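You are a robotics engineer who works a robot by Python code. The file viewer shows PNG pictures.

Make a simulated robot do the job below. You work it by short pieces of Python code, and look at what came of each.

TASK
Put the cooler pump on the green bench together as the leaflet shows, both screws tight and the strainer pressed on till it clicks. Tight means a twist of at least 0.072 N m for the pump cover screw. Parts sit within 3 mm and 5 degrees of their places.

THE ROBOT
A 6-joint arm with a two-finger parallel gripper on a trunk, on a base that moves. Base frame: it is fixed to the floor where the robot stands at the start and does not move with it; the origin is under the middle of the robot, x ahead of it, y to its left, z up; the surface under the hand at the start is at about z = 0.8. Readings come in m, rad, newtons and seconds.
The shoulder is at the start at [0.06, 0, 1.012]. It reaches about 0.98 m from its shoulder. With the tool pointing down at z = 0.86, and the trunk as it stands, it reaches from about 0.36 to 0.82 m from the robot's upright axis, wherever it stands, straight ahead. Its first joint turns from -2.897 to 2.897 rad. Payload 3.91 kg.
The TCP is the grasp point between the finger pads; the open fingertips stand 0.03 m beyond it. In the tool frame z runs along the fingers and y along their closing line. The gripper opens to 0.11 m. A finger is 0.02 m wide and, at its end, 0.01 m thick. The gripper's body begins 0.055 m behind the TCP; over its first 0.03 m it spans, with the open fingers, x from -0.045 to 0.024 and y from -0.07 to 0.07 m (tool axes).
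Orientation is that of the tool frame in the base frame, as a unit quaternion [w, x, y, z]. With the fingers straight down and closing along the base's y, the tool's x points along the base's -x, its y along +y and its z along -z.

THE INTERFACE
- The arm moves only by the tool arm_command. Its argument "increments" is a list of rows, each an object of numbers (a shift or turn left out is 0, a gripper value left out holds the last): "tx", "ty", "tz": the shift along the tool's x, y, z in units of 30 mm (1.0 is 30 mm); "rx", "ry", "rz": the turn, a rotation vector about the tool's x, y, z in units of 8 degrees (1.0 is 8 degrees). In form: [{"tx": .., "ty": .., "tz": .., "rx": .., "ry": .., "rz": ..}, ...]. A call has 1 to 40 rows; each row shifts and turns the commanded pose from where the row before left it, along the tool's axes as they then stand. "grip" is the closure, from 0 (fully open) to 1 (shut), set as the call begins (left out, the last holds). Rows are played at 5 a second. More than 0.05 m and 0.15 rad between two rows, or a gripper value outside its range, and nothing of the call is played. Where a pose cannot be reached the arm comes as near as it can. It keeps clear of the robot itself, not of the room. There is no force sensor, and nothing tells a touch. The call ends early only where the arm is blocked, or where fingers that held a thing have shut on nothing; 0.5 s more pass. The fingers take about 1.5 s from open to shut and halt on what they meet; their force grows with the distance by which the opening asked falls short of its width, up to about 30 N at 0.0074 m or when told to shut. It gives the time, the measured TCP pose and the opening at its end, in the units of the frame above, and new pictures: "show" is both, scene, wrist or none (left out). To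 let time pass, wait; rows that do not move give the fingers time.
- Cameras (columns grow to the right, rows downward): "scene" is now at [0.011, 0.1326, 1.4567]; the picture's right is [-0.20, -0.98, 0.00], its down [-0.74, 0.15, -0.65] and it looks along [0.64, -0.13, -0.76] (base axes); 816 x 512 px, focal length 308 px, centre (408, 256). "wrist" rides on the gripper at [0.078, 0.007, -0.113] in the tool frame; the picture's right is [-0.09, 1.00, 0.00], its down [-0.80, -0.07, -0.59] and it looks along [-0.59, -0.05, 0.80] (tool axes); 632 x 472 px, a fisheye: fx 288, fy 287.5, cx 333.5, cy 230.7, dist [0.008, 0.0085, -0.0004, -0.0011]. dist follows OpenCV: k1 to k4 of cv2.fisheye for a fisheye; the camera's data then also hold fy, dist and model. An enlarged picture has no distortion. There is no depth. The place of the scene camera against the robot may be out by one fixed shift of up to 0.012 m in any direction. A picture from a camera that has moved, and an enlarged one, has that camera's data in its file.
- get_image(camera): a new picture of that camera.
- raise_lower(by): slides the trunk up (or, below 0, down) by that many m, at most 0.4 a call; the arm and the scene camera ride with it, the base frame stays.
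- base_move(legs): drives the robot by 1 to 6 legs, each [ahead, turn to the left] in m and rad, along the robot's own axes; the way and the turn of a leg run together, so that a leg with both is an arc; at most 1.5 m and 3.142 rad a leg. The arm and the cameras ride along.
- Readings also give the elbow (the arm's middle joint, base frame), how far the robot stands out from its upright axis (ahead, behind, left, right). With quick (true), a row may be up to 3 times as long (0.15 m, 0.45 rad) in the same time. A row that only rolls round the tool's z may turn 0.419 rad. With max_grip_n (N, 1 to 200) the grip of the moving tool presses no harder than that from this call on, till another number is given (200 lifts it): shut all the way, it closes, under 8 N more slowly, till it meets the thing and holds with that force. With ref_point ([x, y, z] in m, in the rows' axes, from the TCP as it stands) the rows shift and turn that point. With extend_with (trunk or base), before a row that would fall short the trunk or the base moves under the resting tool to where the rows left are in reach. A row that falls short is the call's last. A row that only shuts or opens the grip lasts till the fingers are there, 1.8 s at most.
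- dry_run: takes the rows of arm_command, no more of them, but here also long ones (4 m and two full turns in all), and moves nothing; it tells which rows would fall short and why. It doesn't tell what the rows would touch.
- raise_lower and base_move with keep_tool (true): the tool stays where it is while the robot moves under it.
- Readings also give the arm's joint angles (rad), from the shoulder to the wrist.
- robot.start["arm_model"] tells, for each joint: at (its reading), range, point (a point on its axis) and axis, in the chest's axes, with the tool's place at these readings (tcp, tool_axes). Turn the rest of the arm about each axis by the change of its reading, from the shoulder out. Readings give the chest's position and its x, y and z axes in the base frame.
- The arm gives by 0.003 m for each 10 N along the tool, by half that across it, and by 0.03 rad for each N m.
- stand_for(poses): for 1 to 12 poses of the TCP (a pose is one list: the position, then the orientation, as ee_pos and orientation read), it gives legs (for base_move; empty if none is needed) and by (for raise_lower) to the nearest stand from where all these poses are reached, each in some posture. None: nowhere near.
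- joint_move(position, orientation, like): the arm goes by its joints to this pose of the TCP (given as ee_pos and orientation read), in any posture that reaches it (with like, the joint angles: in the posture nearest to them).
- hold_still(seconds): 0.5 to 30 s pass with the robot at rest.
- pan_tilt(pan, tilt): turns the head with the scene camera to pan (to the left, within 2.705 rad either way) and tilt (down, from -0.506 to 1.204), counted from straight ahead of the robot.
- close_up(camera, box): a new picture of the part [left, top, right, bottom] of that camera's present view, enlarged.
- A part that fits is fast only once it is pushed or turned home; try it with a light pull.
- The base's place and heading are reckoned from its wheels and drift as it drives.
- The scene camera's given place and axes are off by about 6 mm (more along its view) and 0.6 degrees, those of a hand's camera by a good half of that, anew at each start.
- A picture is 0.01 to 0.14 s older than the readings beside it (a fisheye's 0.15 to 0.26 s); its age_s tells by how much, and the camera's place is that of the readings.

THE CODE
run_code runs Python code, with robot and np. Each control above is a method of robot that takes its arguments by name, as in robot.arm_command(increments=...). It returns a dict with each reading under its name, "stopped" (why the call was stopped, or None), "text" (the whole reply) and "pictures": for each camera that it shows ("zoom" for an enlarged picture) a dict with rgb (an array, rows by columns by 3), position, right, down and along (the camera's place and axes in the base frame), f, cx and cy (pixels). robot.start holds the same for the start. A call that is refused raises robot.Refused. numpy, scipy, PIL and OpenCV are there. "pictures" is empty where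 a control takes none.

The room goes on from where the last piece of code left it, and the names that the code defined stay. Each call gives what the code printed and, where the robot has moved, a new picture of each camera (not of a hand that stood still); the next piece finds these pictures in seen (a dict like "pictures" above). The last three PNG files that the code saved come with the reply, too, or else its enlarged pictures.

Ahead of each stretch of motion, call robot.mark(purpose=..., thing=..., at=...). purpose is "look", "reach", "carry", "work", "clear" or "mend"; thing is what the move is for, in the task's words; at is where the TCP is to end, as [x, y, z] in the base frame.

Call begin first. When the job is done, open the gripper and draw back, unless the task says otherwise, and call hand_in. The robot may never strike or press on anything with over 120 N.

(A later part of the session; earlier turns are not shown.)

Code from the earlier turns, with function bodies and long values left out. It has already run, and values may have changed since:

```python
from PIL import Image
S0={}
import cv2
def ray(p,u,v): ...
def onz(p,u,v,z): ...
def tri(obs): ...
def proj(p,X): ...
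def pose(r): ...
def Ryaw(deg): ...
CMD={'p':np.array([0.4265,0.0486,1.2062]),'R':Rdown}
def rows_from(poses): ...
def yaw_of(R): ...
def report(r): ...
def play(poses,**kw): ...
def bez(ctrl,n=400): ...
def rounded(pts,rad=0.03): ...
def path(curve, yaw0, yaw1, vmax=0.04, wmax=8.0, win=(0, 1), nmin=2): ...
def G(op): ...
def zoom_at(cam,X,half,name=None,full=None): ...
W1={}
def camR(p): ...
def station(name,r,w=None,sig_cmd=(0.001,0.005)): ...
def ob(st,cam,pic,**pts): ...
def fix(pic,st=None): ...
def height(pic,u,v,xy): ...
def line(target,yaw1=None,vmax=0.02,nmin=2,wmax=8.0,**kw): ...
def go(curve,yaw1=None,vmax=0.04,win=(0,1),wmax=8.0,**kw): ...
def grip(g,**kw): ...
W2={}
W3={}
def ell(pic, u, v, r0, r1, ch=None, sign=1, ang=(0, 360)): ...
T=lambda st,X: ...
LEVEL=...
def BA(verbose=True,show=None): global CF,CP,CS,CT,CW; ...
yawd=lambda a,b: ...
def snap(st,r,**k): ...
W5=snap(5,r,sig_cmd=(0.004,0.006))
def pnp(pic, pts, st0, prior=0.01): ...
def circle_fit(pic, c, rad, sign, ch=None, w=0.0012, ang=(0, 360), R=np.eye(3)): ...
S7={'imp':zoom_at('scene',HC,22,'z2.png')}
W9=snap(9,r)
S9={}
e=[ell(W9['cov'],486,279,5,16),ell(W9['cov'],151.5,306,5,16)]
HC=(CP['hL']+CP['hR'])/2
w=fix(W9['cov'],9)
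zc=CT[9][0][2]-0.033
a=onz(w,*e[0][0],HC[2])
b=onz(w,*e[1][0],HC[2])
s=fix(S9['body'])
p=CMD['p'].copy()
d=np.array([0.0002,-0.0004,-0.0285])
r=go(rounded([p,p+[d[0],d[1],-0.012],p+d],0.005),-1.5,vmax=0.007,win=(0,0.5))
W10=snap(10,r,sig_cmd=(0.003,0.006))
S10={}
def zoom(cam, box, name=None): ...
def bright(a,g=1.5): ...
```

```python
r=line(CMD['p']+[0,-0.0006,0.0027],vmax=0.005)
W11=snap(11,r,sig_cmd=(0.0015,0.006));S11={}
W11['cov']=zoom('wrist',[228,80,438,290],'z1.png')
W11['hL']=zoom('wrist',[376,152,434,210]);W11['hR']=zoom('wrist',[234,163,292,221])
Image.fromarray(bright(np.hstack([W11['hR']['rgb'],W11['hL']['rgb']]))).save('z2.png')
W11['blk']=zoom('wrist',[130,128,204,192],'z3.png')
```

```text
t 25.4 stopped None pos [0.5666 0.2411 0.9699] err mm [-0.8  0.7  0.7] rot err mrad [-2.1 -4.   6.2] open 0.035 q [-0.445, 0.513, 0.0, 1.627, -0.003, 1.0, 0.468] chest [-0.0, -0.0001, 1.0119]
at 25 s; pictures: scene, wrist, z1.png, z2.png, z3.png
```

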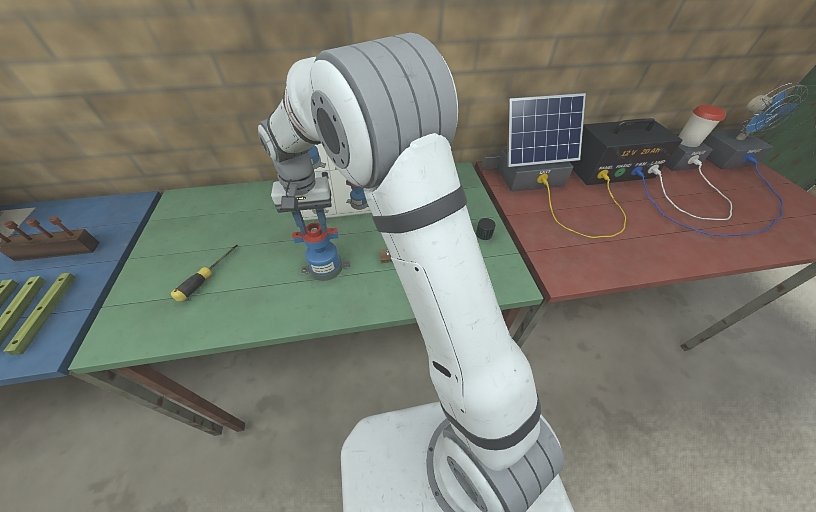

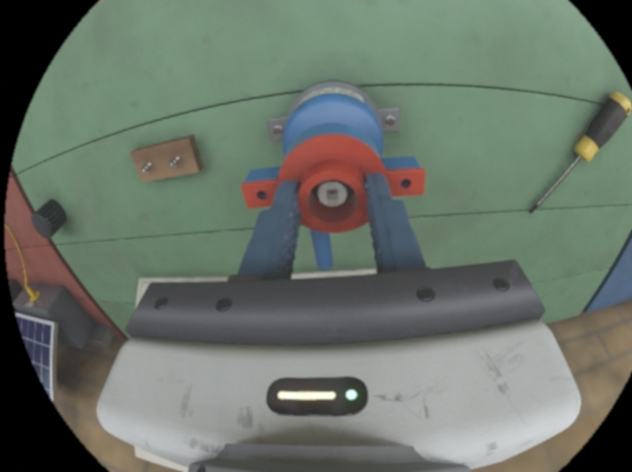

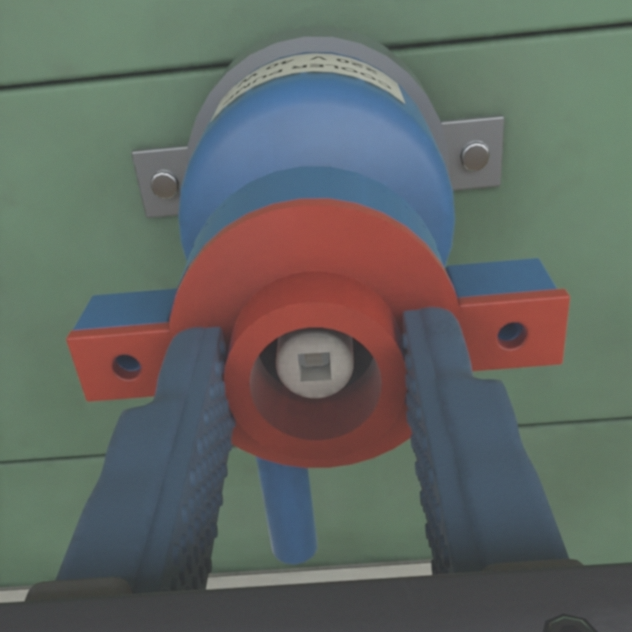

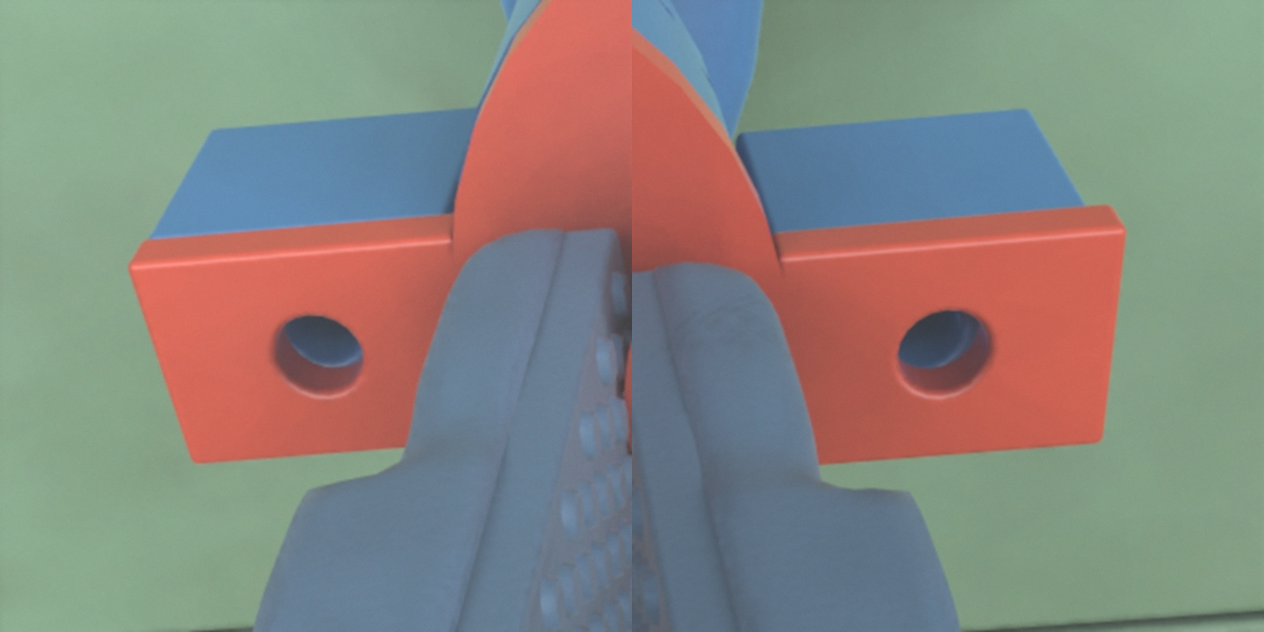

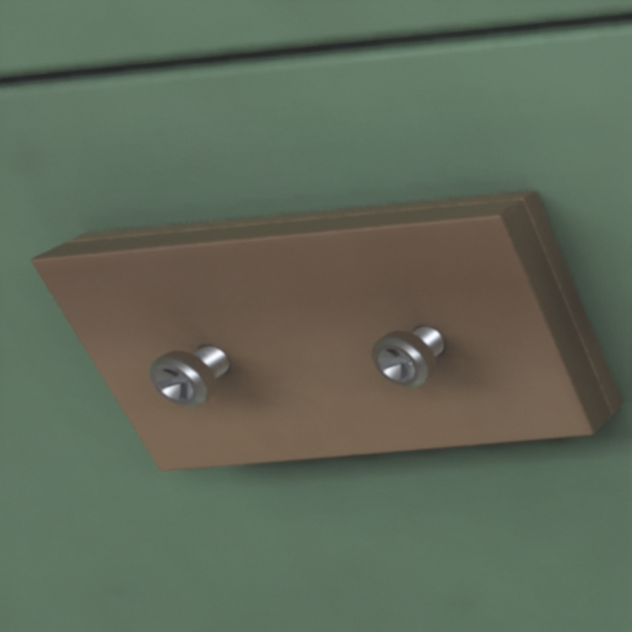

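```python
ob(11,'w',W11['blk'],scL=(397,364,2),scR=(175,383,2),bNL=(500,215),bNR=(31,260),bFR=(162,471),bFL=(592,434))
ob(11,'w',W11['cov'],fN=(132.5,152),fF=(146.5,217.5),bolt=(164.5,185.5),boltL=(475.5,156),gN=(504,116.5),gF=(500,186))
BA(False,show=['scL','scR','bNL'])
p=CMD['p'].copy();R=CMD['R']
robot.mark(purpose='clear',thing='pump cover',at=(p+[0,0,0.025]).round(4).tolist())
r=play([(p+[0,0,dz],R) for dz in (0,0,0,0.005,0.017,0.025)],grip=G(0.045))
SC1=CP['scL'].copy()
tgt=np.array([SC1[0],SC1[1],0.8625])
robot.mark(purpose='reach',thing='first pump cover screw',at=[float(SC1[0]),float(SC1[1]),0.8505])
p=CMD['p'].copy()
cv=np.vstack([bez([p,p+[0,-0.04,0.03],[tgt[0],tgt[1]-0.01,1.04],tgt+[0,0,0.03]]),tgt[None]])
PP=path(cv,CMD['yaw'],90,win=(0.0,0.9));print(np.array([np.r_[a,yaw_of(b)] for a,b in PP]))
print(robot.dry_run(increments=rows_from(PP))['text'])
```

```text
cost 70.7 n 353
st 11 vs read [ 0.4  0.4 -0.3] vs cmd [-0.4  1.1  0.4] [ 0.  -0.7  7.1]
bNL [0.5534 0.093  0.8135] [0.4 0.3 0.8]
scL [0.5724 0.0708 0.8245] [0.4 0.3 0.8]
scR [0.5715 0.0308 0.8245] [0.4 0.3 0.8]
  big 3 s eRN [-3.5  2.6]
t 27.3 stopped None pos [0.5678 0.2412 0.9934] err mm [ 0.4  0.8 -0.8] rot err mrad [-2.1 -4.  -3.8] open 0.0451 q [-0.445, 0.485, 0.0, 1.602, -0.003, 1.052, 0.475] chest [0.0003, -0.0, 1.012]
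[[ 0.5674  0.2375  0.9962 -0.249 ]
 [ 0.5675  0.2284  1.0013  3.484 ]
 [ 0.5678  0.2121  1.0077  9.6992]
 [ 0.5683  0.1906  1.0125 17.5943]
 [ 0.569   0.1684  1.0141 25.537 ]
 [ 0.5696  0.1462  1.0121 33.4797]
 [ 0.5703  0.1249  1.0058 41.4224]
 [ 0.571   0.1057  0.9946 49.3651]
 [ 0.5716  0.0902  0.9787 57.3078]
 [ 0.572   0.0794  0.9593 65.2505]
 [ 0.5723  0.0731  0.938  73.1932]
 [ 0.5724  0.0705  0.9159 81.1359]
 [ 0.5724  0.0707  0.8937 89.027 ]
 [ 0.5724  0.0708  0.8764 90.    ]
 [ 0.5724  0.0708  0.866  90.    ]
 [ 0.5724  0.0708  0.8625 90.    ]]
every row is in reach
at 27 s; pictures: scene, wrist
```

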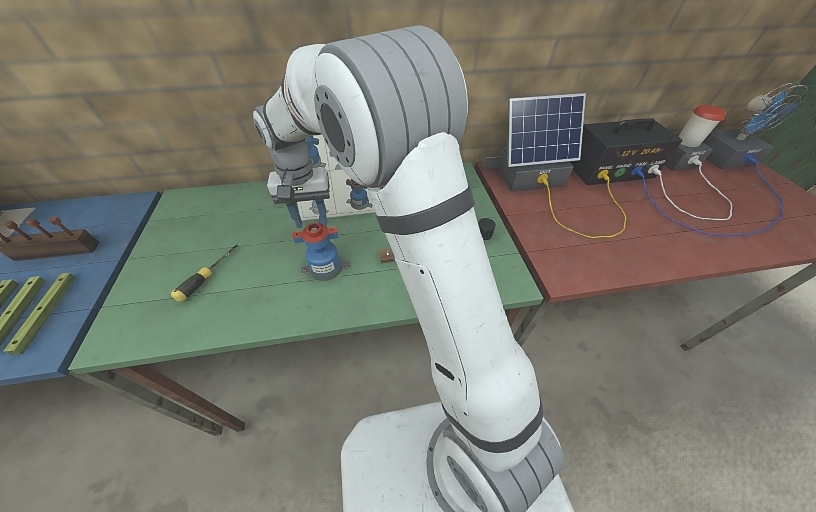

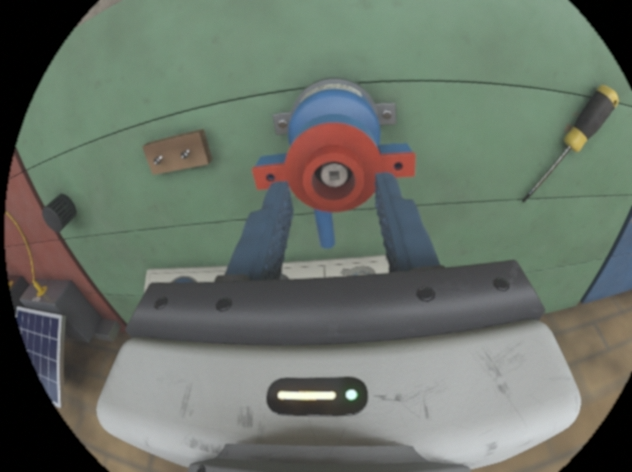

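```python
W12=snap(12,r);S12={}
W12['cov']=zoom('wrist',[243,85,433,275],'z3.png')
S12['body']=zoom_at('scene',HC,20)
r=go(cv,90,win=(0.0,0.9),grip=G(0.02))
W13=snap(13,r);S13={}
W13['sc']=zoom('wrist',[298,140,368,210],'z1.png')
W13['blk']=zoom('wrist',[248,60,418,230],'z2.png')
S13['sc']=zoom_at('scene',SC1+[0,0,0.01],20,'z4.png')
Image.fromarray(np.hstack([W12['cov']['rgb'],W13['blk']['rgb']])).save('z2.png')
```

```text
t 30.9 stopped None pos [0.5721 0.0712 0.8626] err mm [-0.3  0.4  0.1] rot err mrad [ 0.   2.8 -2.8] open 0.0211 q [-0.138, 0.581, 0.0, 1.862, 0.002, 0.703, -1.433] chest [0.0002, -0.0001, 1.012]
at 31 s; pictures: scene, wrist, z1.png, z4.png, z2.png
```

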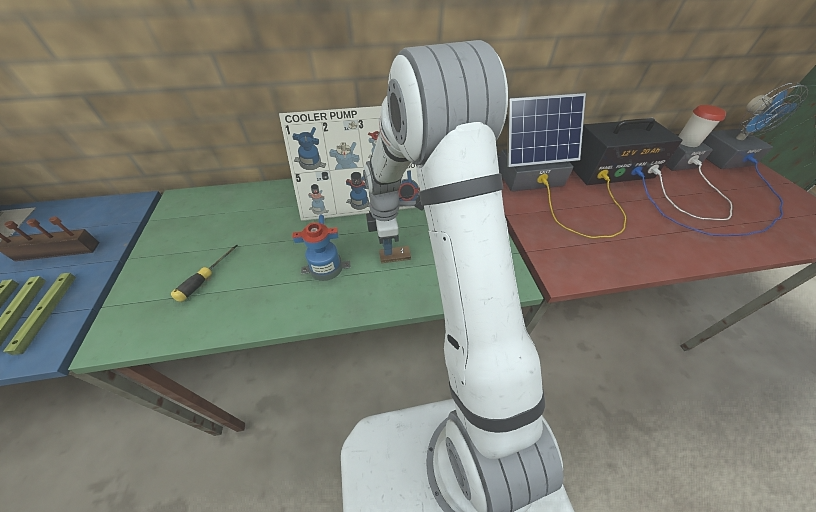

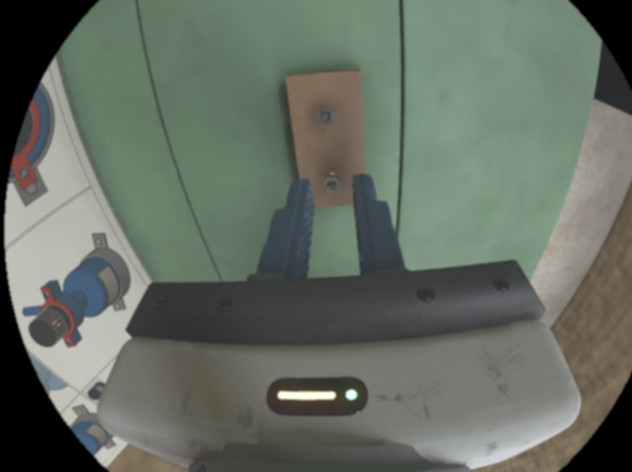

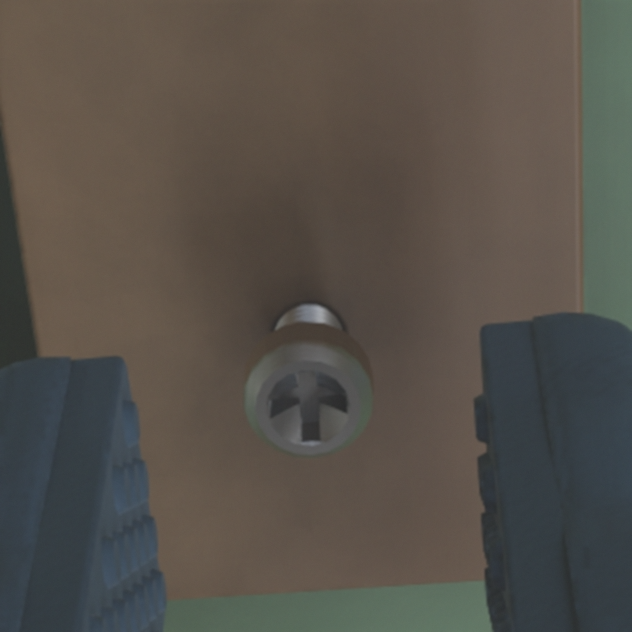

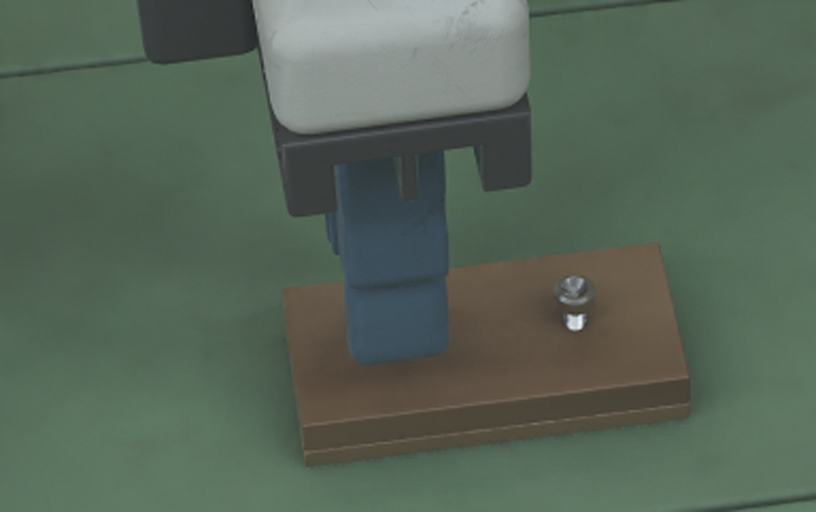

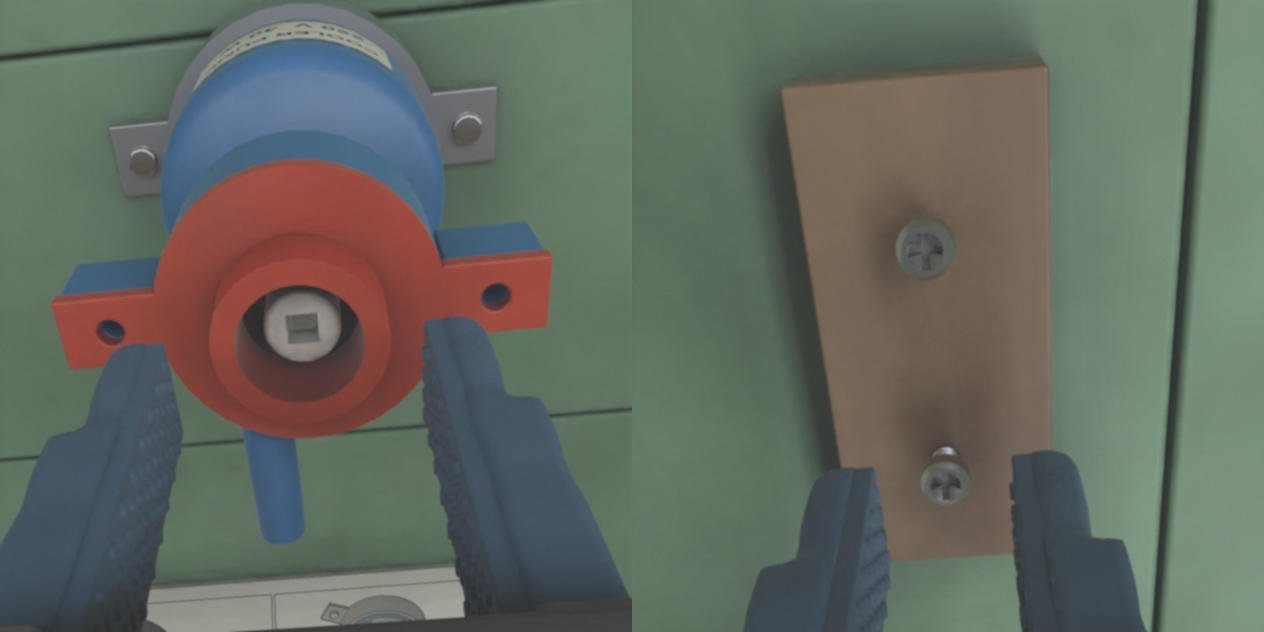

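```python
e=[ell(W12['cov'],496,296,8,21,ch=(1,0,0)),ell(W12['cov'],110,333,8,21,ch=(1,0,0)),ell(S12['body'],138,285,7,24,ch=(1,0,0)),ell(S12['body'],589,233,7,24,ch=(1,0,0))];print(e)
ob(12,'w',W12['cov'],oL=e[0][0],oR=e[1][0],fN=(108.5,127.5),fF=(123.5,196),bolt=(142.5,162.5),boltL=(467.5,129.5),gN=(498,86),gF=(494.5,159.5),mRN=(52,302),mRF=(71,370),mLN=(552,255),mLF=(547,326),Fpm=(163,344,2),Fpp=(424,321,2))
ob(12,'s',S12['body'],oL=e[2][0],oR=e[3][0],mLN=(76,323),mLF=(82,263),mRN=(652,254),mRF=(649,198))
ob(13,'w',W13['blk'],bFR=(782-632,87),bNR=(1047-632,66),scR=(925-632,251,2))
ob(13,'w',W13['sc'],scL=(309,408,3),Fpm=(121,357,3),Fpp=(480,325,3))
LEVEL+=[['oL','oR','mRN','mRF','mLN','mLF']]
BA(True,show=['scL','scR','bNL','oL','oR','hL','hR'])
print('screw in tool',T(13,CP['scL']))
def draw(pic,circles,box,sc=3,g=1.5,Rm=np.eye(3)):
    x0,y0,x1,y1=box;im=cv2.resize(bright(pic['rgb'][y0:y1,x0:x1],g),None,fx=sc,fy=sc,interpolation=cv2.INTER_CUBIC)
    for c,rad in circles:
        a=np.linspace(0,2*np.pi,48);uv=proj(pic,np.array(c)+rad*np.stack([np.cos(a),np.sin(a),0*a],1)@Rm.T)
        for u,v in uv: cv2.circle(im,(int(round((u-x0+.5)*sc-.5)),int(round((v-y0+.5)*sc-.5))),1,(255,255,0),-1)
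    return im
def around(pic,X,circles,half,out=420,**k):
    u,v=proj(pic,X)[0].astype(int);H,W=pic['rgb'].shape[:2];u=int(np.clip(u,half,W-half));v=int(np.clip(v,half,H-half))
    return cv2.resize(draw(pic,circles,(u-half,v-half,u+half,v+half),sc=out/(2*half),**k),(out,out))
c=CP['scL'];zb=CP['bNL'][2]
cs=[(c,0.003),(c+[0,0,-0.001],0.004),(c+[0,0,-0.004],0.004),([c[0],c[1],zb],0.002)]
X=c+[0,0,-0.004]
Image.fromarray(np.vstack([np.hstack([around(fix(W13['sc'],13),X,k,110),around(fix(W11['blk'],11),X,k,50),around(fix(S0['imp']),X,k,35)]) for k in (cs,[])])).save('z1.png')
```

```text
[((495.8, 296.6), (26.0, 30.2)), ((110.19, 332.23), (24.4, 28.9)), ((142.56, 284.23), (22.1, 34.9)), ((593.02, 232.49), (22.2, 33.3))]
cost 80.5 n 405
wrist [ -2.2   2.5   4.3  -4.9 -10.7   1.9] [0.3 0.2 0.6 1.8 1.3 1.2]
scene [ 9.9 -4.7  2.7 -7.4  4.2 -8.6] [1.3 1.2 1.2 1.8 1.5 1.2]
fing [-0.4   0.87 -0.09]
st 1 vs read [-0.5 -0.6 -1.5] vs cmd [-0.7  0.6 -0.4] [0.6 1.6 5.1]
st 0 vs read [-0.4  0.2 -0.4] vs cmd [0.6 0.5 1. ] [2.5 2.2 1.4]
st 2 vs read [ 0.   0.2 -0.4] vs cmd [ 0.3 -0.3  0.5] [1.5 1.1 3.9]
st 3 vs read [0.1 0.5 0.4] vs cmd [ 0.1 -0.3 -0.6] [ 2.6  2.  -2.2]
st 4 vs read [ 0.2 -0.3 -0.4] vs cmd [ 0.3 -0.1 -0.2] [ 1.3 -1.8 -2.4]
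st 5 vs read [-0.4 -0.8  0. ] vs cmd [ 0.4 -0.1  1.7] [ 1.3 -0.2 -1.9]
st 6 vs read [-0.  -0.  -0.1] vs cmd [0.7 0.6 4.1] [ 3.8 -0.2 -1.7]
st 7 vs read [0.1 0.4 0.1] vs cmd [-0.2 -0.9 -0.3] [3.9 2.6 6. ]
st 8 vs read [0.2 0.4 0.2] vs cmd [ 0.1 -1.3 -0.1] [ 4.7  3.2 -1.7]
st 9 vs read [ 0.6 -0.5  1.6] vs cmd [-0.2  0.3  0.3] [-2.1 -0.8  2. ]
st 10 vs read [ 0.  -0.  -0.2] vs cmd [-0.8  0.6  3.2] [-0.6 -0.1  7.3]
st 11 vs read [ 0.6  0.4 -0.3] vs cmd [-0.3  1.1  0.4] [ 0.1 -0.9  6.9]
st 12 vs read [-0.9 -0.2  0.3] vs cmd [-0.5  0.6 -0.5] [-1.1 -1.  -1.7]
st 13 vs read [0.2 0.2 0.2] vs cmd [-0.1  0.5  0.3] [-0.9  5.4 -1.3]
bNL [0.5534 0.093  0.8135] [0.3 0.3 0.7]
hL [0.5678 0.282  0.9324] [0.4 0.3 0.7]
hR [0.5658 0.2002 0.9324] [0.3 0.2 0.7]
oL [0.568  0.282  0.9359] [0.5 0.3 0.8]
oR [0.5663 0.1999 0.9359] [0.5 0.3 0.8]
scL [0.5725 0.0708 0.8245] [0.3 0.3 0.7]
scR [0.5715 0.0307 0.8245] [0.4 0.3 0.7]
  big 3 s eRN [-3.4  2.6]
screw in tool [ 0.0006 -0.0004  0.0383]
at 31 s; pictures: z1.png
```

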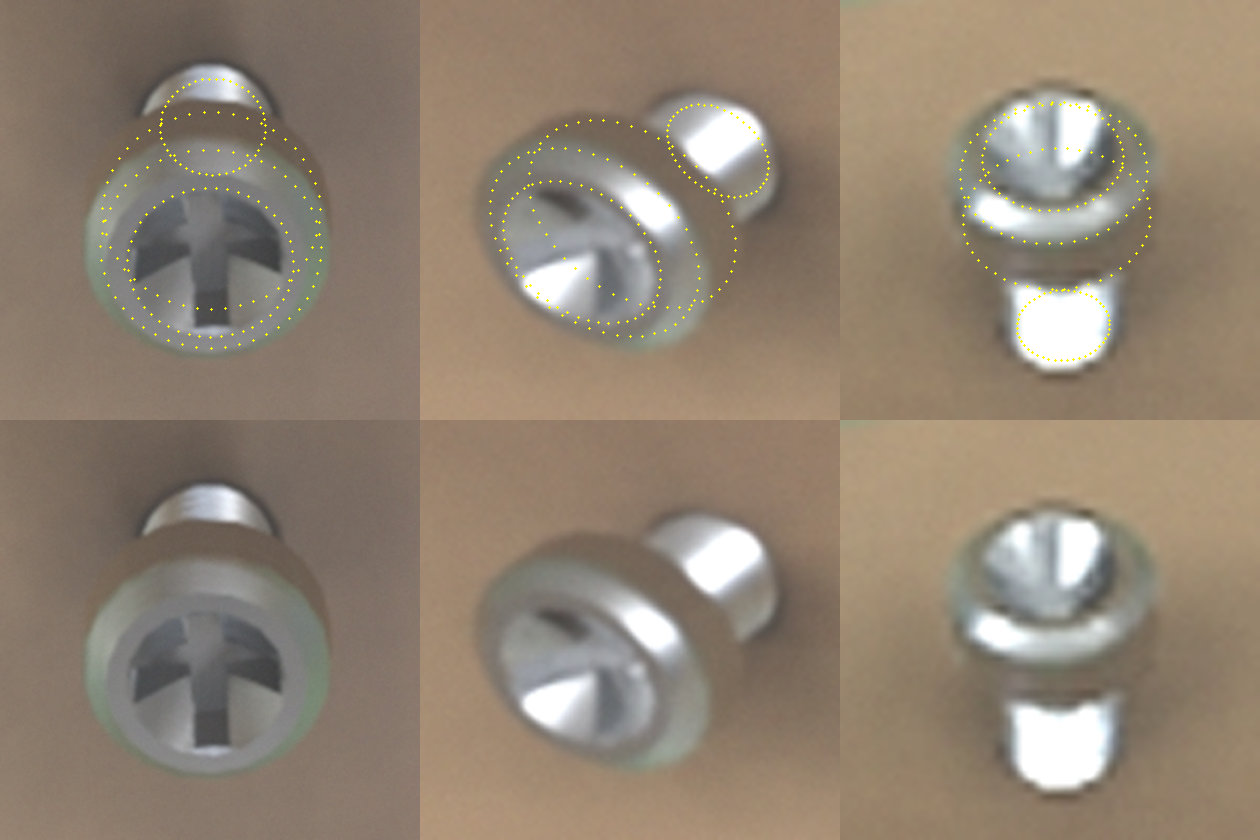

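```python
c=CP['scL']+[0,0,0.0009]
def screw(c): 
    c=np.array(c);return [(c,0.0036),(c+[0,0,-0.0013],0.0045),(c+[0,0,-0.0042],0.0045)]
cs=screw(c)+[([c[0],c[1],zb],0.0025)]
X=c+[0,0,-0.004]
ims=[around(fix(W13['sc'],13),X,cs,110),around(fix(W11['blk'],11),X,cs,50),around(fix(S0['imp']),X,cs,35),around(fix(W1['blk'],1),X,cs,60),around(fix(W2['blk'],2),X,cs,45),around(fix(W3['blk'],3),X,cs,45)]
Image.fromarray(np.vstack([np.hstack(ims[:3]),np.hstack(ims[3:])])).save('z1.png')
print(circle_fit(fix(W3['body'],3),CP['hL'],0.0027,1,w=0.0008),circle_fit(fix(W5['body'],5),CP['hR'],0.0027,1,w=0.0008),circle_fit(fix(W12['cov'],12),CP['oR'],0.003,1,w=0.0008,ch=(1,0,0)))
```

```text
(array([0.5678, 0.282 , 0.9324]), np.float64(0.00264), 0.022) (array([0.5659, 0.2002, 0.9324]), np.float64(0.0026), 0.012) (array([0.5662, 0.2   , 0.9359]), np.float64(0.003), 0.02)
at 31 s; pictures: z1.png
```

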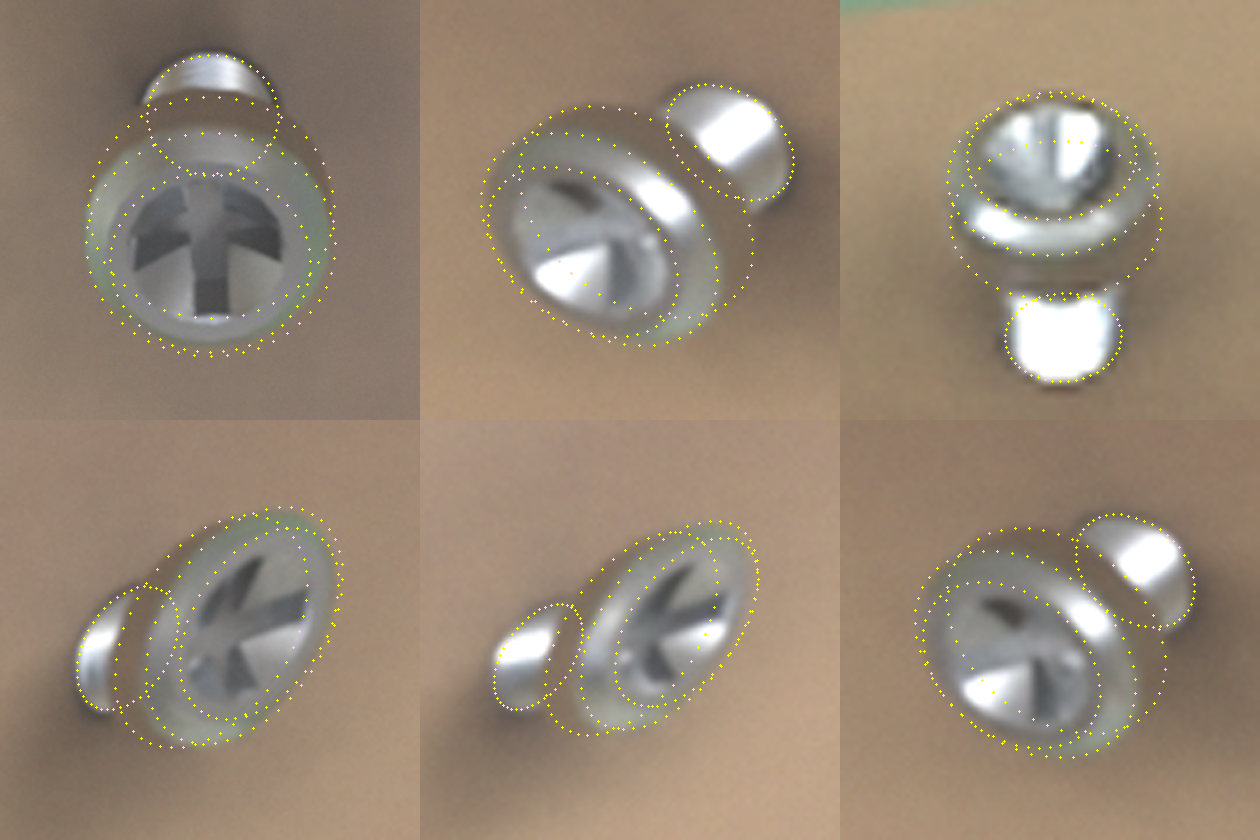

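```python
tgt=CMD['p']+CT[13][1]@np.array([0.0006,-0.0004,0.0133])
r=line(tgt,vmax=0.008)
Wa=snap(14,r)
Wa['sc']=zoom('wrist',[298,150,368,220])
r=grip(1.0,max_grip_n=20)
W14=snap(14,r);S14={}
W14['sc']=zoom('wrist',[298,150,368,220])
W14['blk']=zoom('wrist',[248,60,418,230],'z2.png')
cs=screw([0,0,0]);cs=[(np.array([0,0,0.0243])-c,rad) for c,rad in cs]
Image.fromarray(np.hstack([draw(fix(Wa['sc'],'tool'),cs,(0,0,632,632),1),draw(fix(W14['sc'],'tool'),cs,(0,0,632,632),1)])).save('z1.png')
```

```text
t 32.0 stopped None pos [0.5724 0.0707 0.8478] err mm [-0.4  0.5 -1.4] rot err mrad [ 0.   2.8 -2.8] open 0.0211 q [-0.136, 0.604, 0.0, 1.866, 0.003, 0.675, -1.433] chest [0.0002, -0.0, 1.012]
t 32.9 stopped None pos [0.5728 0.0708 0.8476] err mm [ 0.   0.6 -1.6] rot err mrad [0.  2.8 5.7] open 0.0082 q [-0.136, 0.606, 0.0, 1.864, 0.002, 0.677, -1.44] chest [0.0002, -0.0001, 1.012]
at 33 s; pictures: scene, wrist, z2.png, z1.png
```

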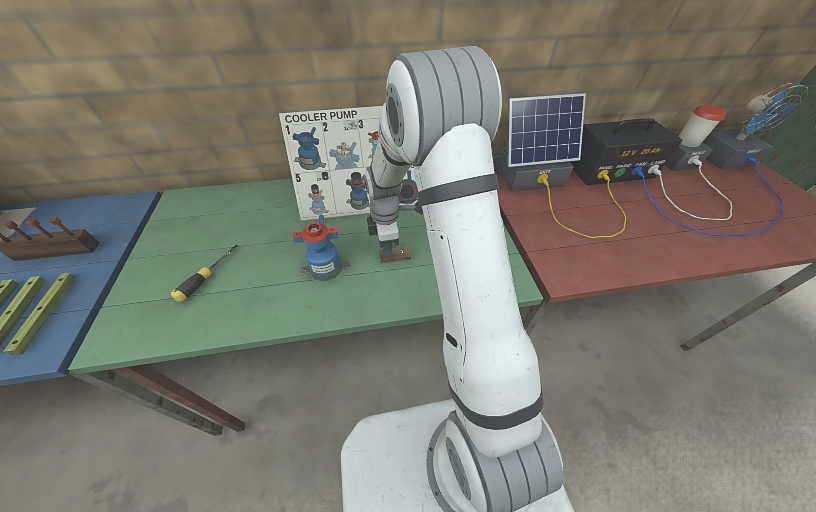

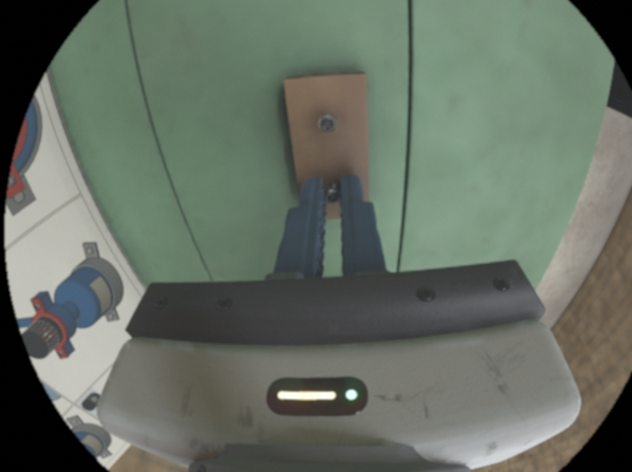

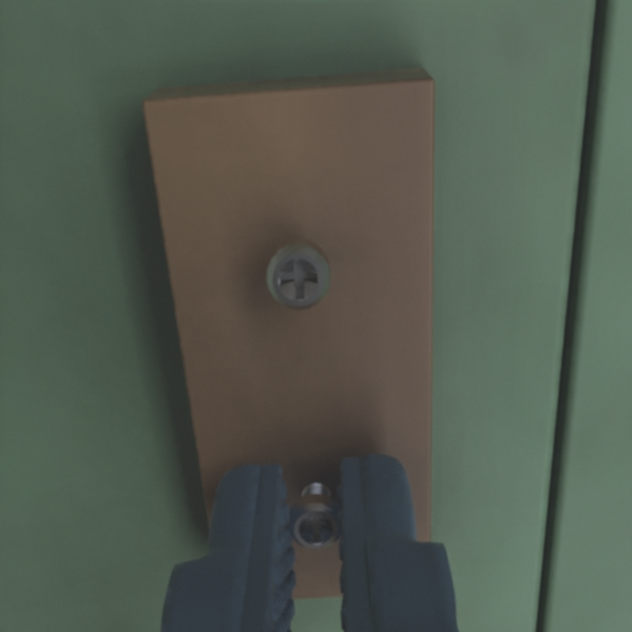

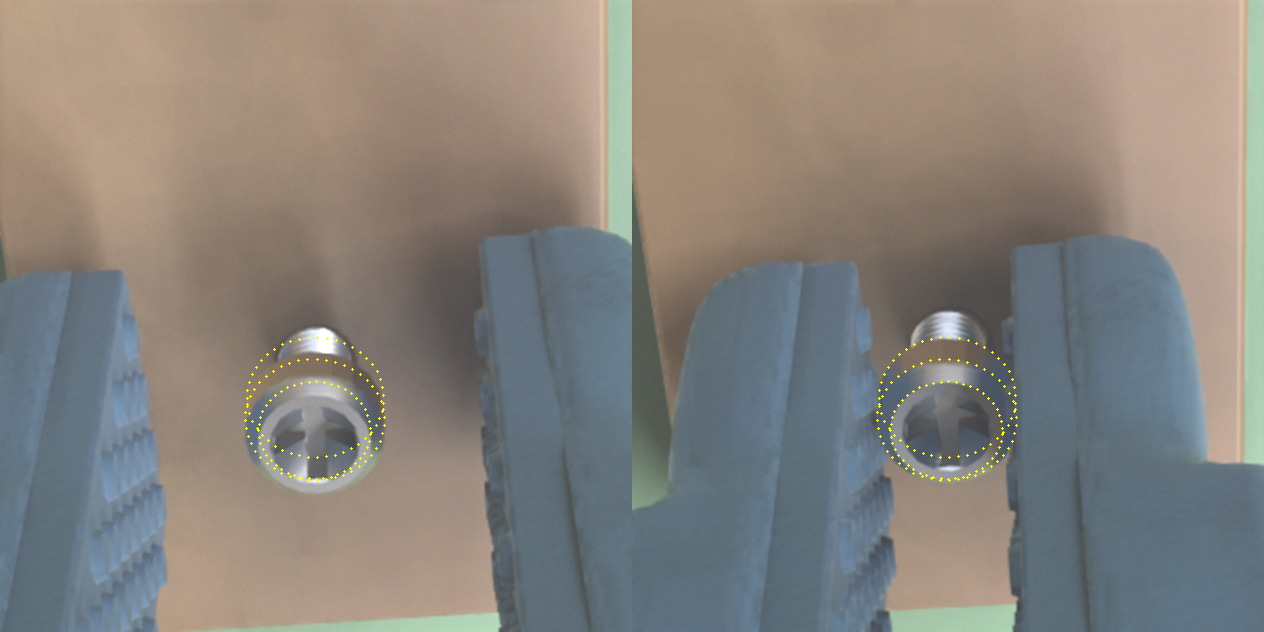

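```python
ob(14,'w',W14['blk'],bFR=(144,101),bNR=(434,79),scR=(297,279,2))
ob(14,'w',W14['sc'],Fpm=(855-632,262,3),Fpp=(1012-632,247,3),scL=(314,428,4))
BA(False,show=['scL'])
HR=CP['hR'].copy();HL=CP['hL'].copy()
tgt=np.array([HR[0]+0.0001,HR[1],0.9885])
robot.mark(purpose='carry',thing='first pump cover screw',at=[float(tgt[0]),float(tgt[1]),0.975])
p=CMD['p'].copy()
cv=np.vstack([p[None],bez([p+[0,0,0.025],p+[0,0,0.17],tgt+[0,-0.015,0.07],tgt])])
PP=path(cv,CMD['yaw'],187,win=(0.09,0.97))
print(np.array([np.r_[a,yaw_of(b)] for a,b in PP]))
d=robot.dry_run(increments=rows_from(PP))['text'];print(d)
if 'every row' in d:
    r=go(cv,187,win=(0.09,0.97))
    W15=snap(15,r);S15={}
    W15['sc']=zoom('wrist',[298,130,368,200],'z1.png')
    W15['body']=zoom('wrist',[160,65,380,285],'z2.png')
    S15['body']=zoom_at('scene',HR+[0,0.01,0.015],16,'z3.png')
```

```text
cost 85.9 n 423
st 14 vs read [0.2 0.1 0.9] vs cmd [ 0.2  0.7 -0.7] [-0.4  6.1  7. ]
scL [0.5725 0.0707 0.8244] [0.3 0.3 0.7]
  big 3 s eRN [-3.4  2.6]
[[   0.5728    0.0702    0.8518   90.    ]
 [   0.5728    0.0702    0.8597   90.    ]
 [   0.5728    0.0702    0.8728   90.    ]
 [   0.5727    0.0707    0.8907   96.9543]
 [   0.5726    0.0726    0.9095  104.6089]
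 [   0.5724    0.0762    0.928   112.2636]
 [   0.5721    0.0814    0.9461  119.9183]
 [   0.5717    0.0886    0.9635  127.573 ]
 [   0.5712    0.0978    0.9799  135.2276]
 [   0.5705    0.1093    0.9948  142.8823]
 [   0.5697    0.1231    1.0075  150.537 ]
 [   0.5688    0.1393    1.0171  158.1916]
 [   0.5678    0.1574    1.022   165.8463]
 [   0.5669    0.1759    1.0198  173.501 ]
 [   0.5662    0.1903    1.0096 -179.2328]
 [   0.566     0.1971    0.9984 -173.9267]
 [   0.566     0.1996    0.991  -173.    ]
 [   0.566     0.2001    0.9885 -173.    ]]
every row is in reach
t 36.9 stopped None pos [0.5663 0.2018 0.9886] err mm [0.3 1.7 0.1] rot err mrad [ 3.9  2.2 -0.1] open 0.0082 q [-0.375, 0.454, 0.0, 1.669, 0.005, 1.019, -2.89] chest [0.0003, -0.0, 1.012]
at 37 s; pictures: scene, wrist, z1.png, z2.png, z3.png
```

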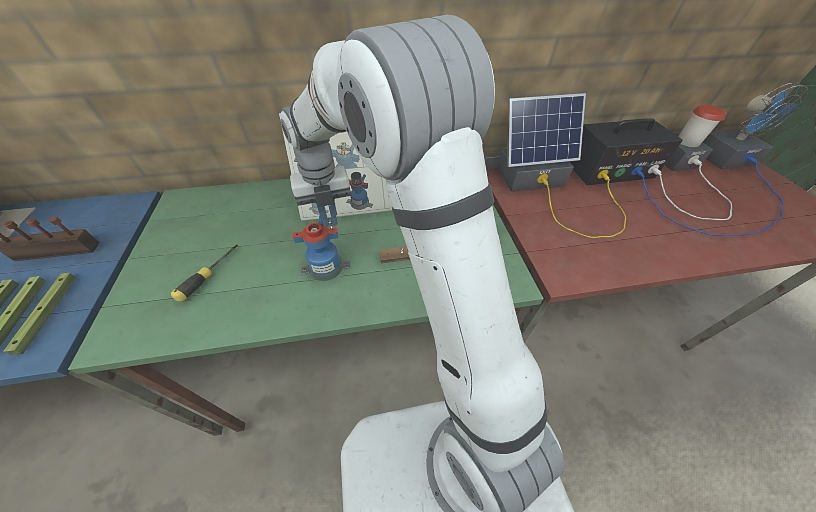

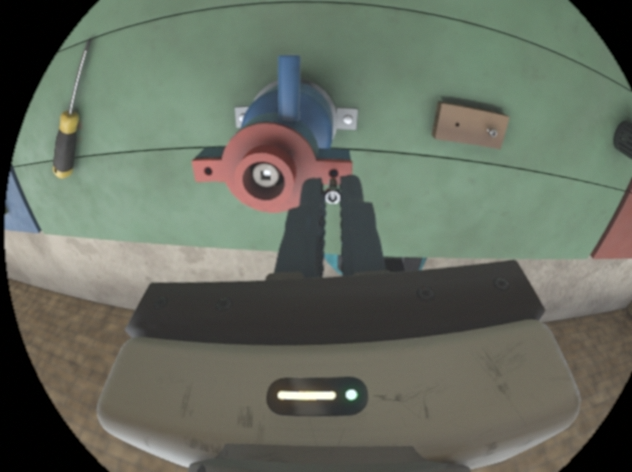

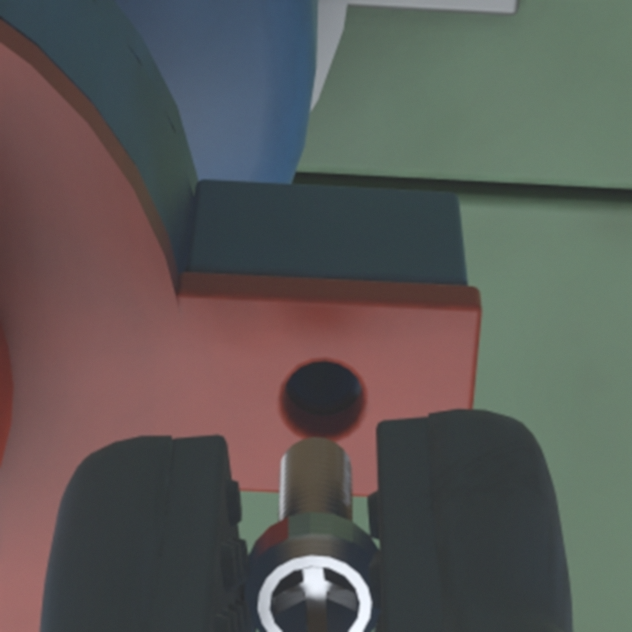

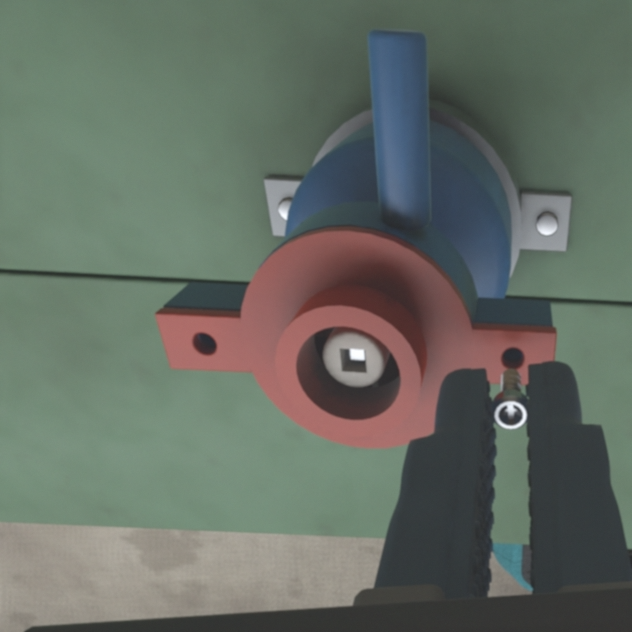

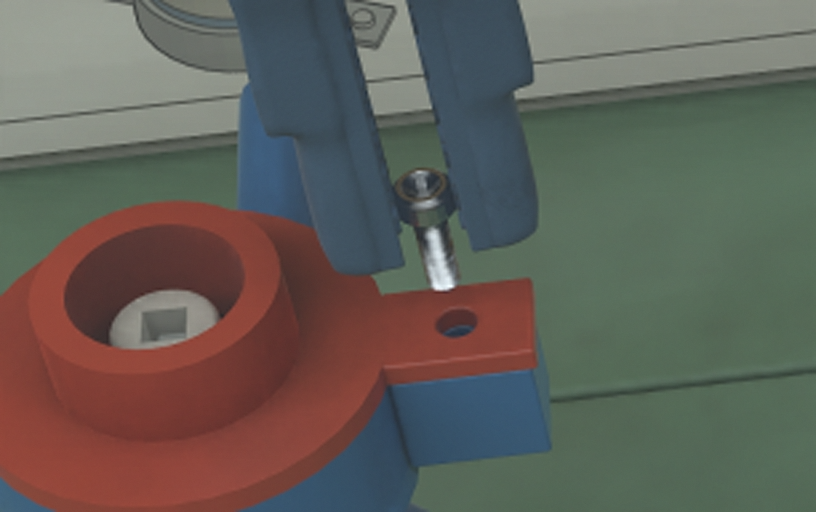

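```python
W15['sc']=zoom('wrist',[298,145,368,215],'z1.png')
W15['blk']=zoom('wrist',[425,85,515,165],'z2.png')
e=[ell(W15['body'],512,358,6,18,ch=(1,0,0)),ell(W15['body'],204,343,6,19,ch=(1,0,0)),ell(S15['body'],457,322,9,28,ch=(1,0,0)),ell(W15['body'],510,414,11,20,sign=-1)];print(e)
ob(15,'w',W15['body'],oR=e[0][0],oL=e[1][0],mRF=(556.5,332),mLF=(155.5,314),mLN=(170,368),fF=(572,194),fN=(566.5,250),bolt=(547,224),gF=(264,178),gN=(273,236),s15=e[3][0],Fpm=(485,369,2),Fpp=(529,365,2))
ob(15,'s',S15['body'],oR=e[2][0],mRN=(534.5,349),mRF=(532,279),s15=(421,185,2),Fmm=(403,266,3),Fmp=(472,251,3))
BA(True,show=['s15','oR','oL','hR','hL'])
print('head in tool',T(15,CP['s15']),'hole in tool',T(15,CP['oR']),T(15,CP['hR']))
c=CP['s15'];cs=screw(c)+[(c+[0,0,-0.019],0.0025),(c+[0,0,-0.020],0.002),(CP['oR'],0.003),(CP['hR'],0.0026)]
X=c+[0,0,-0.015]
Image.fromarray(np.hstack([around(fix(W15['sc'],15),X,cs,190,630),around(fix(S15['body']),X,cs,100,630)])).save('z3.png')
```

```text
[((512.4, 358.0), (21.3, 22.5)), ((204.18, 343.53), (19.4, 25.8)), ((456.27, 322.74), (27.6, 42.3)), ((510.21, 414.58), (27.9, 32.2))]
cost 105.2 n 464
wrist [ -1.9   2.5   4.2  -6.2 -10.7   2.4] [0.3 0.2 0.6 1.4 1.1 1.1]
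scene [ 9.4 -4.   2.5 -6.7  4.9 -8.3] [1.2 1.1 1.1 1.7 1.4 1.1]
fing [-0.37  0.92 -0.09]
st 1 vs read [-0.4 -0.7 -1.6] vs cmd [-0.6  0.5 -0.5] [0.6 1.7 5. ]
st 0 vs read [-0.5  0.4 -0.5] vs cmd [0.5 0.7 0.9] [2.2 2.8 1.3]
st 2 vs read [ 0.2  0.1 -0.4] vs cmd [ 0.4 -0.4  0.5] [1.4 1.1 3.8]
st 3 vs read [0.1 0.5 0.3] vs cmd [ 0.1 -0.3 -0.7] [ 2.5  2.  -2.3]
st 4 vs read [ 0.2 -0.3 -0.5] vs cmd [ 0.3 -0.1 -0.4] [ 1.3 -1.9 -2.3]
st 5 vs read [-0.3 -0.8 -0.1] vs cmd [ 0.5 -0.1  1.5] [ 1.3 -0.2 -1.8]
st 6 vs read [-0.  -0.  -0.1] vs cmd [0.7 0.6 4.1] [ 3.8 -0.2 -1.7]
st 7 vs read [0.1 0.4 0.1] vs cmd [-0.2 -0.9 -0.3] [3.9 2.6 6. ]
st 8 vs read [0.2 0.4 0.2] vs cmd [ 0.1 -1.3 -0.1] [ 4.7  3.2 -1.8]
st 9 vs read [ 0.6 -0.4  1.5] vs cmd [-0.1  0.3  0.2] [-2.1 -0.8  2. ]
st 10 vs read [ 0.  -0.  -0.2] vs cmd [-0.8  0.6  3.2] [-0.6 -0.1  7.3]
st 11 vs read [ 0.6  0.4 -0.4] vs cmd [-0.2  1.2  0.3] [ 0.1 -0.8  6.7]
st 12 vs read [-0.9 -0.4  0.2] vs cmd [-0.6  0.5 -0.6] [-0.5 -1.2 -1.5]
st 13 vs read [0.3 0.2 0.1] vs cmd [-0.1  0.6  0.2] [-0.8  5.5 -1.5]
st 14 vs read [0.3 0.3 0.9] vs cmd [ 0.3  0.9 -0.7] [-0.4  6.1  7.1]
st 15 vs read [-0.7 -1.5  0.6] vs cmd [-0.3  0.1  0.7] [-0.1  1.7 -1.1]
hL [0.5678 0.2821 0.9325] [0.3 0.3 0.7]
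hR [0.5658 0.2002 0.9325] [0.3 0.2 0.7]
oL [0.5679 0.282  0.9359] [0.4 0.3 0.6]
oR [0.5662 0.1999 0.9359] [0.3 0.2 0.6]
s15 [0.5656 0.2001 0.9647] [0.4 0.3 0.7]
  big 3 s eRN [-3.3  2.6]
  big 12 w mRN [-0.9  2.8]
  big 12 s mRF [ 2.5 -0.5]
  big 15 w mLF [-2.6  0. ]
  big 15 s mRF [-2.5 -0.5]
head in tool [-0.      0.0002  0.0245] hole in tool [0.0006 0.0004 0.0533] [0.0003 0.0001 0.0568]
at 37 s; pictures: z1.png, z2.png, z3.png
```

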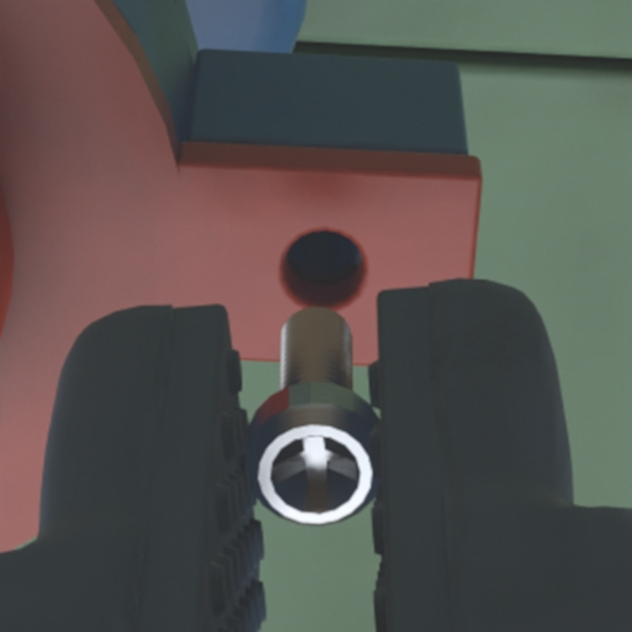

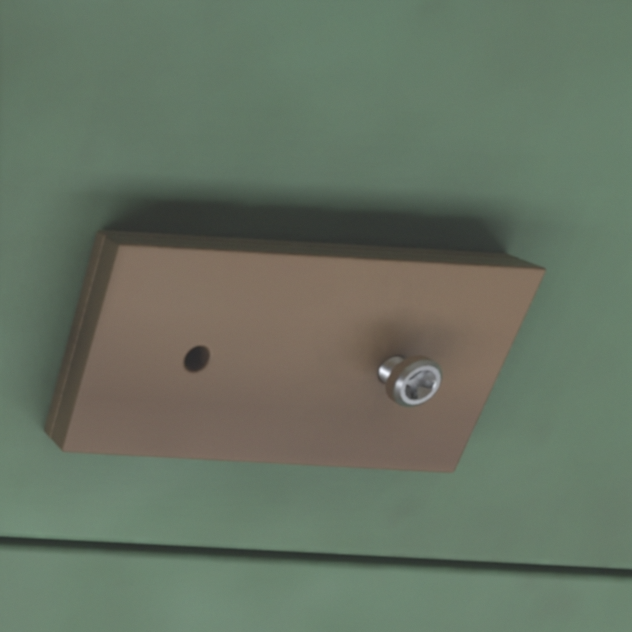

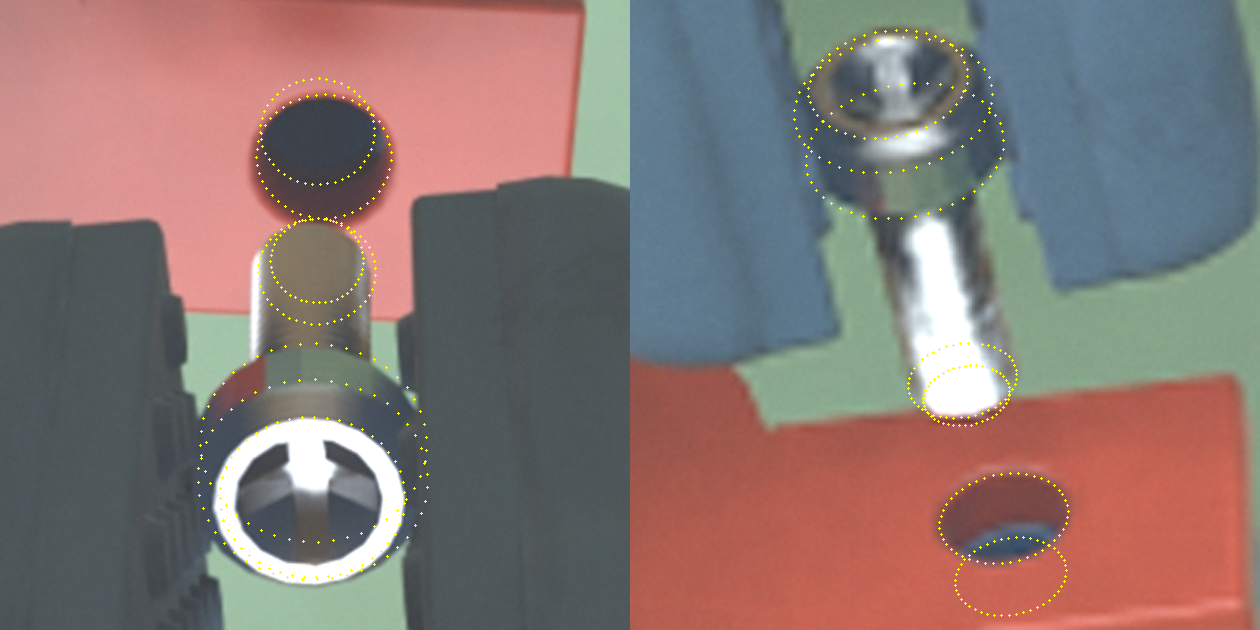

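```python
ob(15,'w',W15['blk'],bFL=(119,244),bFR=(546,268),bNR=(454,472),bNL=(63,451))
print('pipe tip',tri([(fix(S7['imp']),448,65),(fix(W15['body'],15),397,36)]))
p=CMD['p'].copy();d=np.array([0.0005,-0.0002,-0.0140])
r=go(rounded([p,p+[d[0],d[1],-0.003],p+d],0.001),vmax=0.003)
def look(st,r,H,**k):
    W=snap(st,r,**k)
    W['sc']=zoom('wrist',[298,145,368,215]);W['body']=zoom('wrist',[183,45,483,345])
    W['S']=zoom_at('scene',H+[0,0.01 if H[1]<0.24 else -0.01,0.015],16)
    im=np.zeros((632,632+816,3),np.uint8);im[:,:632]=W['sc']['rgb'];im[:512,632:]=W['S']['rgb'];Image.fromarray(bright(im,1.25)).save('z1.png')
    return W
W16=look(16,r,HR,sig_cmd=(0.002,0.006))
```

```text
pipe tip (array([0.6358, 0.2269, 0.9249]), array([0.0001, 0.0001]))
t 38.6 stopped None pos [0.5667 0.2    0.9733] err mm [ 0.2  0.1 -1.2] rot err mrad [ 3.9  2.2 -2.1] open 0.0082 q [-0.374, 0.471, 0.0, 1.682, 0.005, 0.988, -2.89] chest [0.0001, -0.0001, 1.012]
at 39 s; pictures: scene, wrist, z1.png
```

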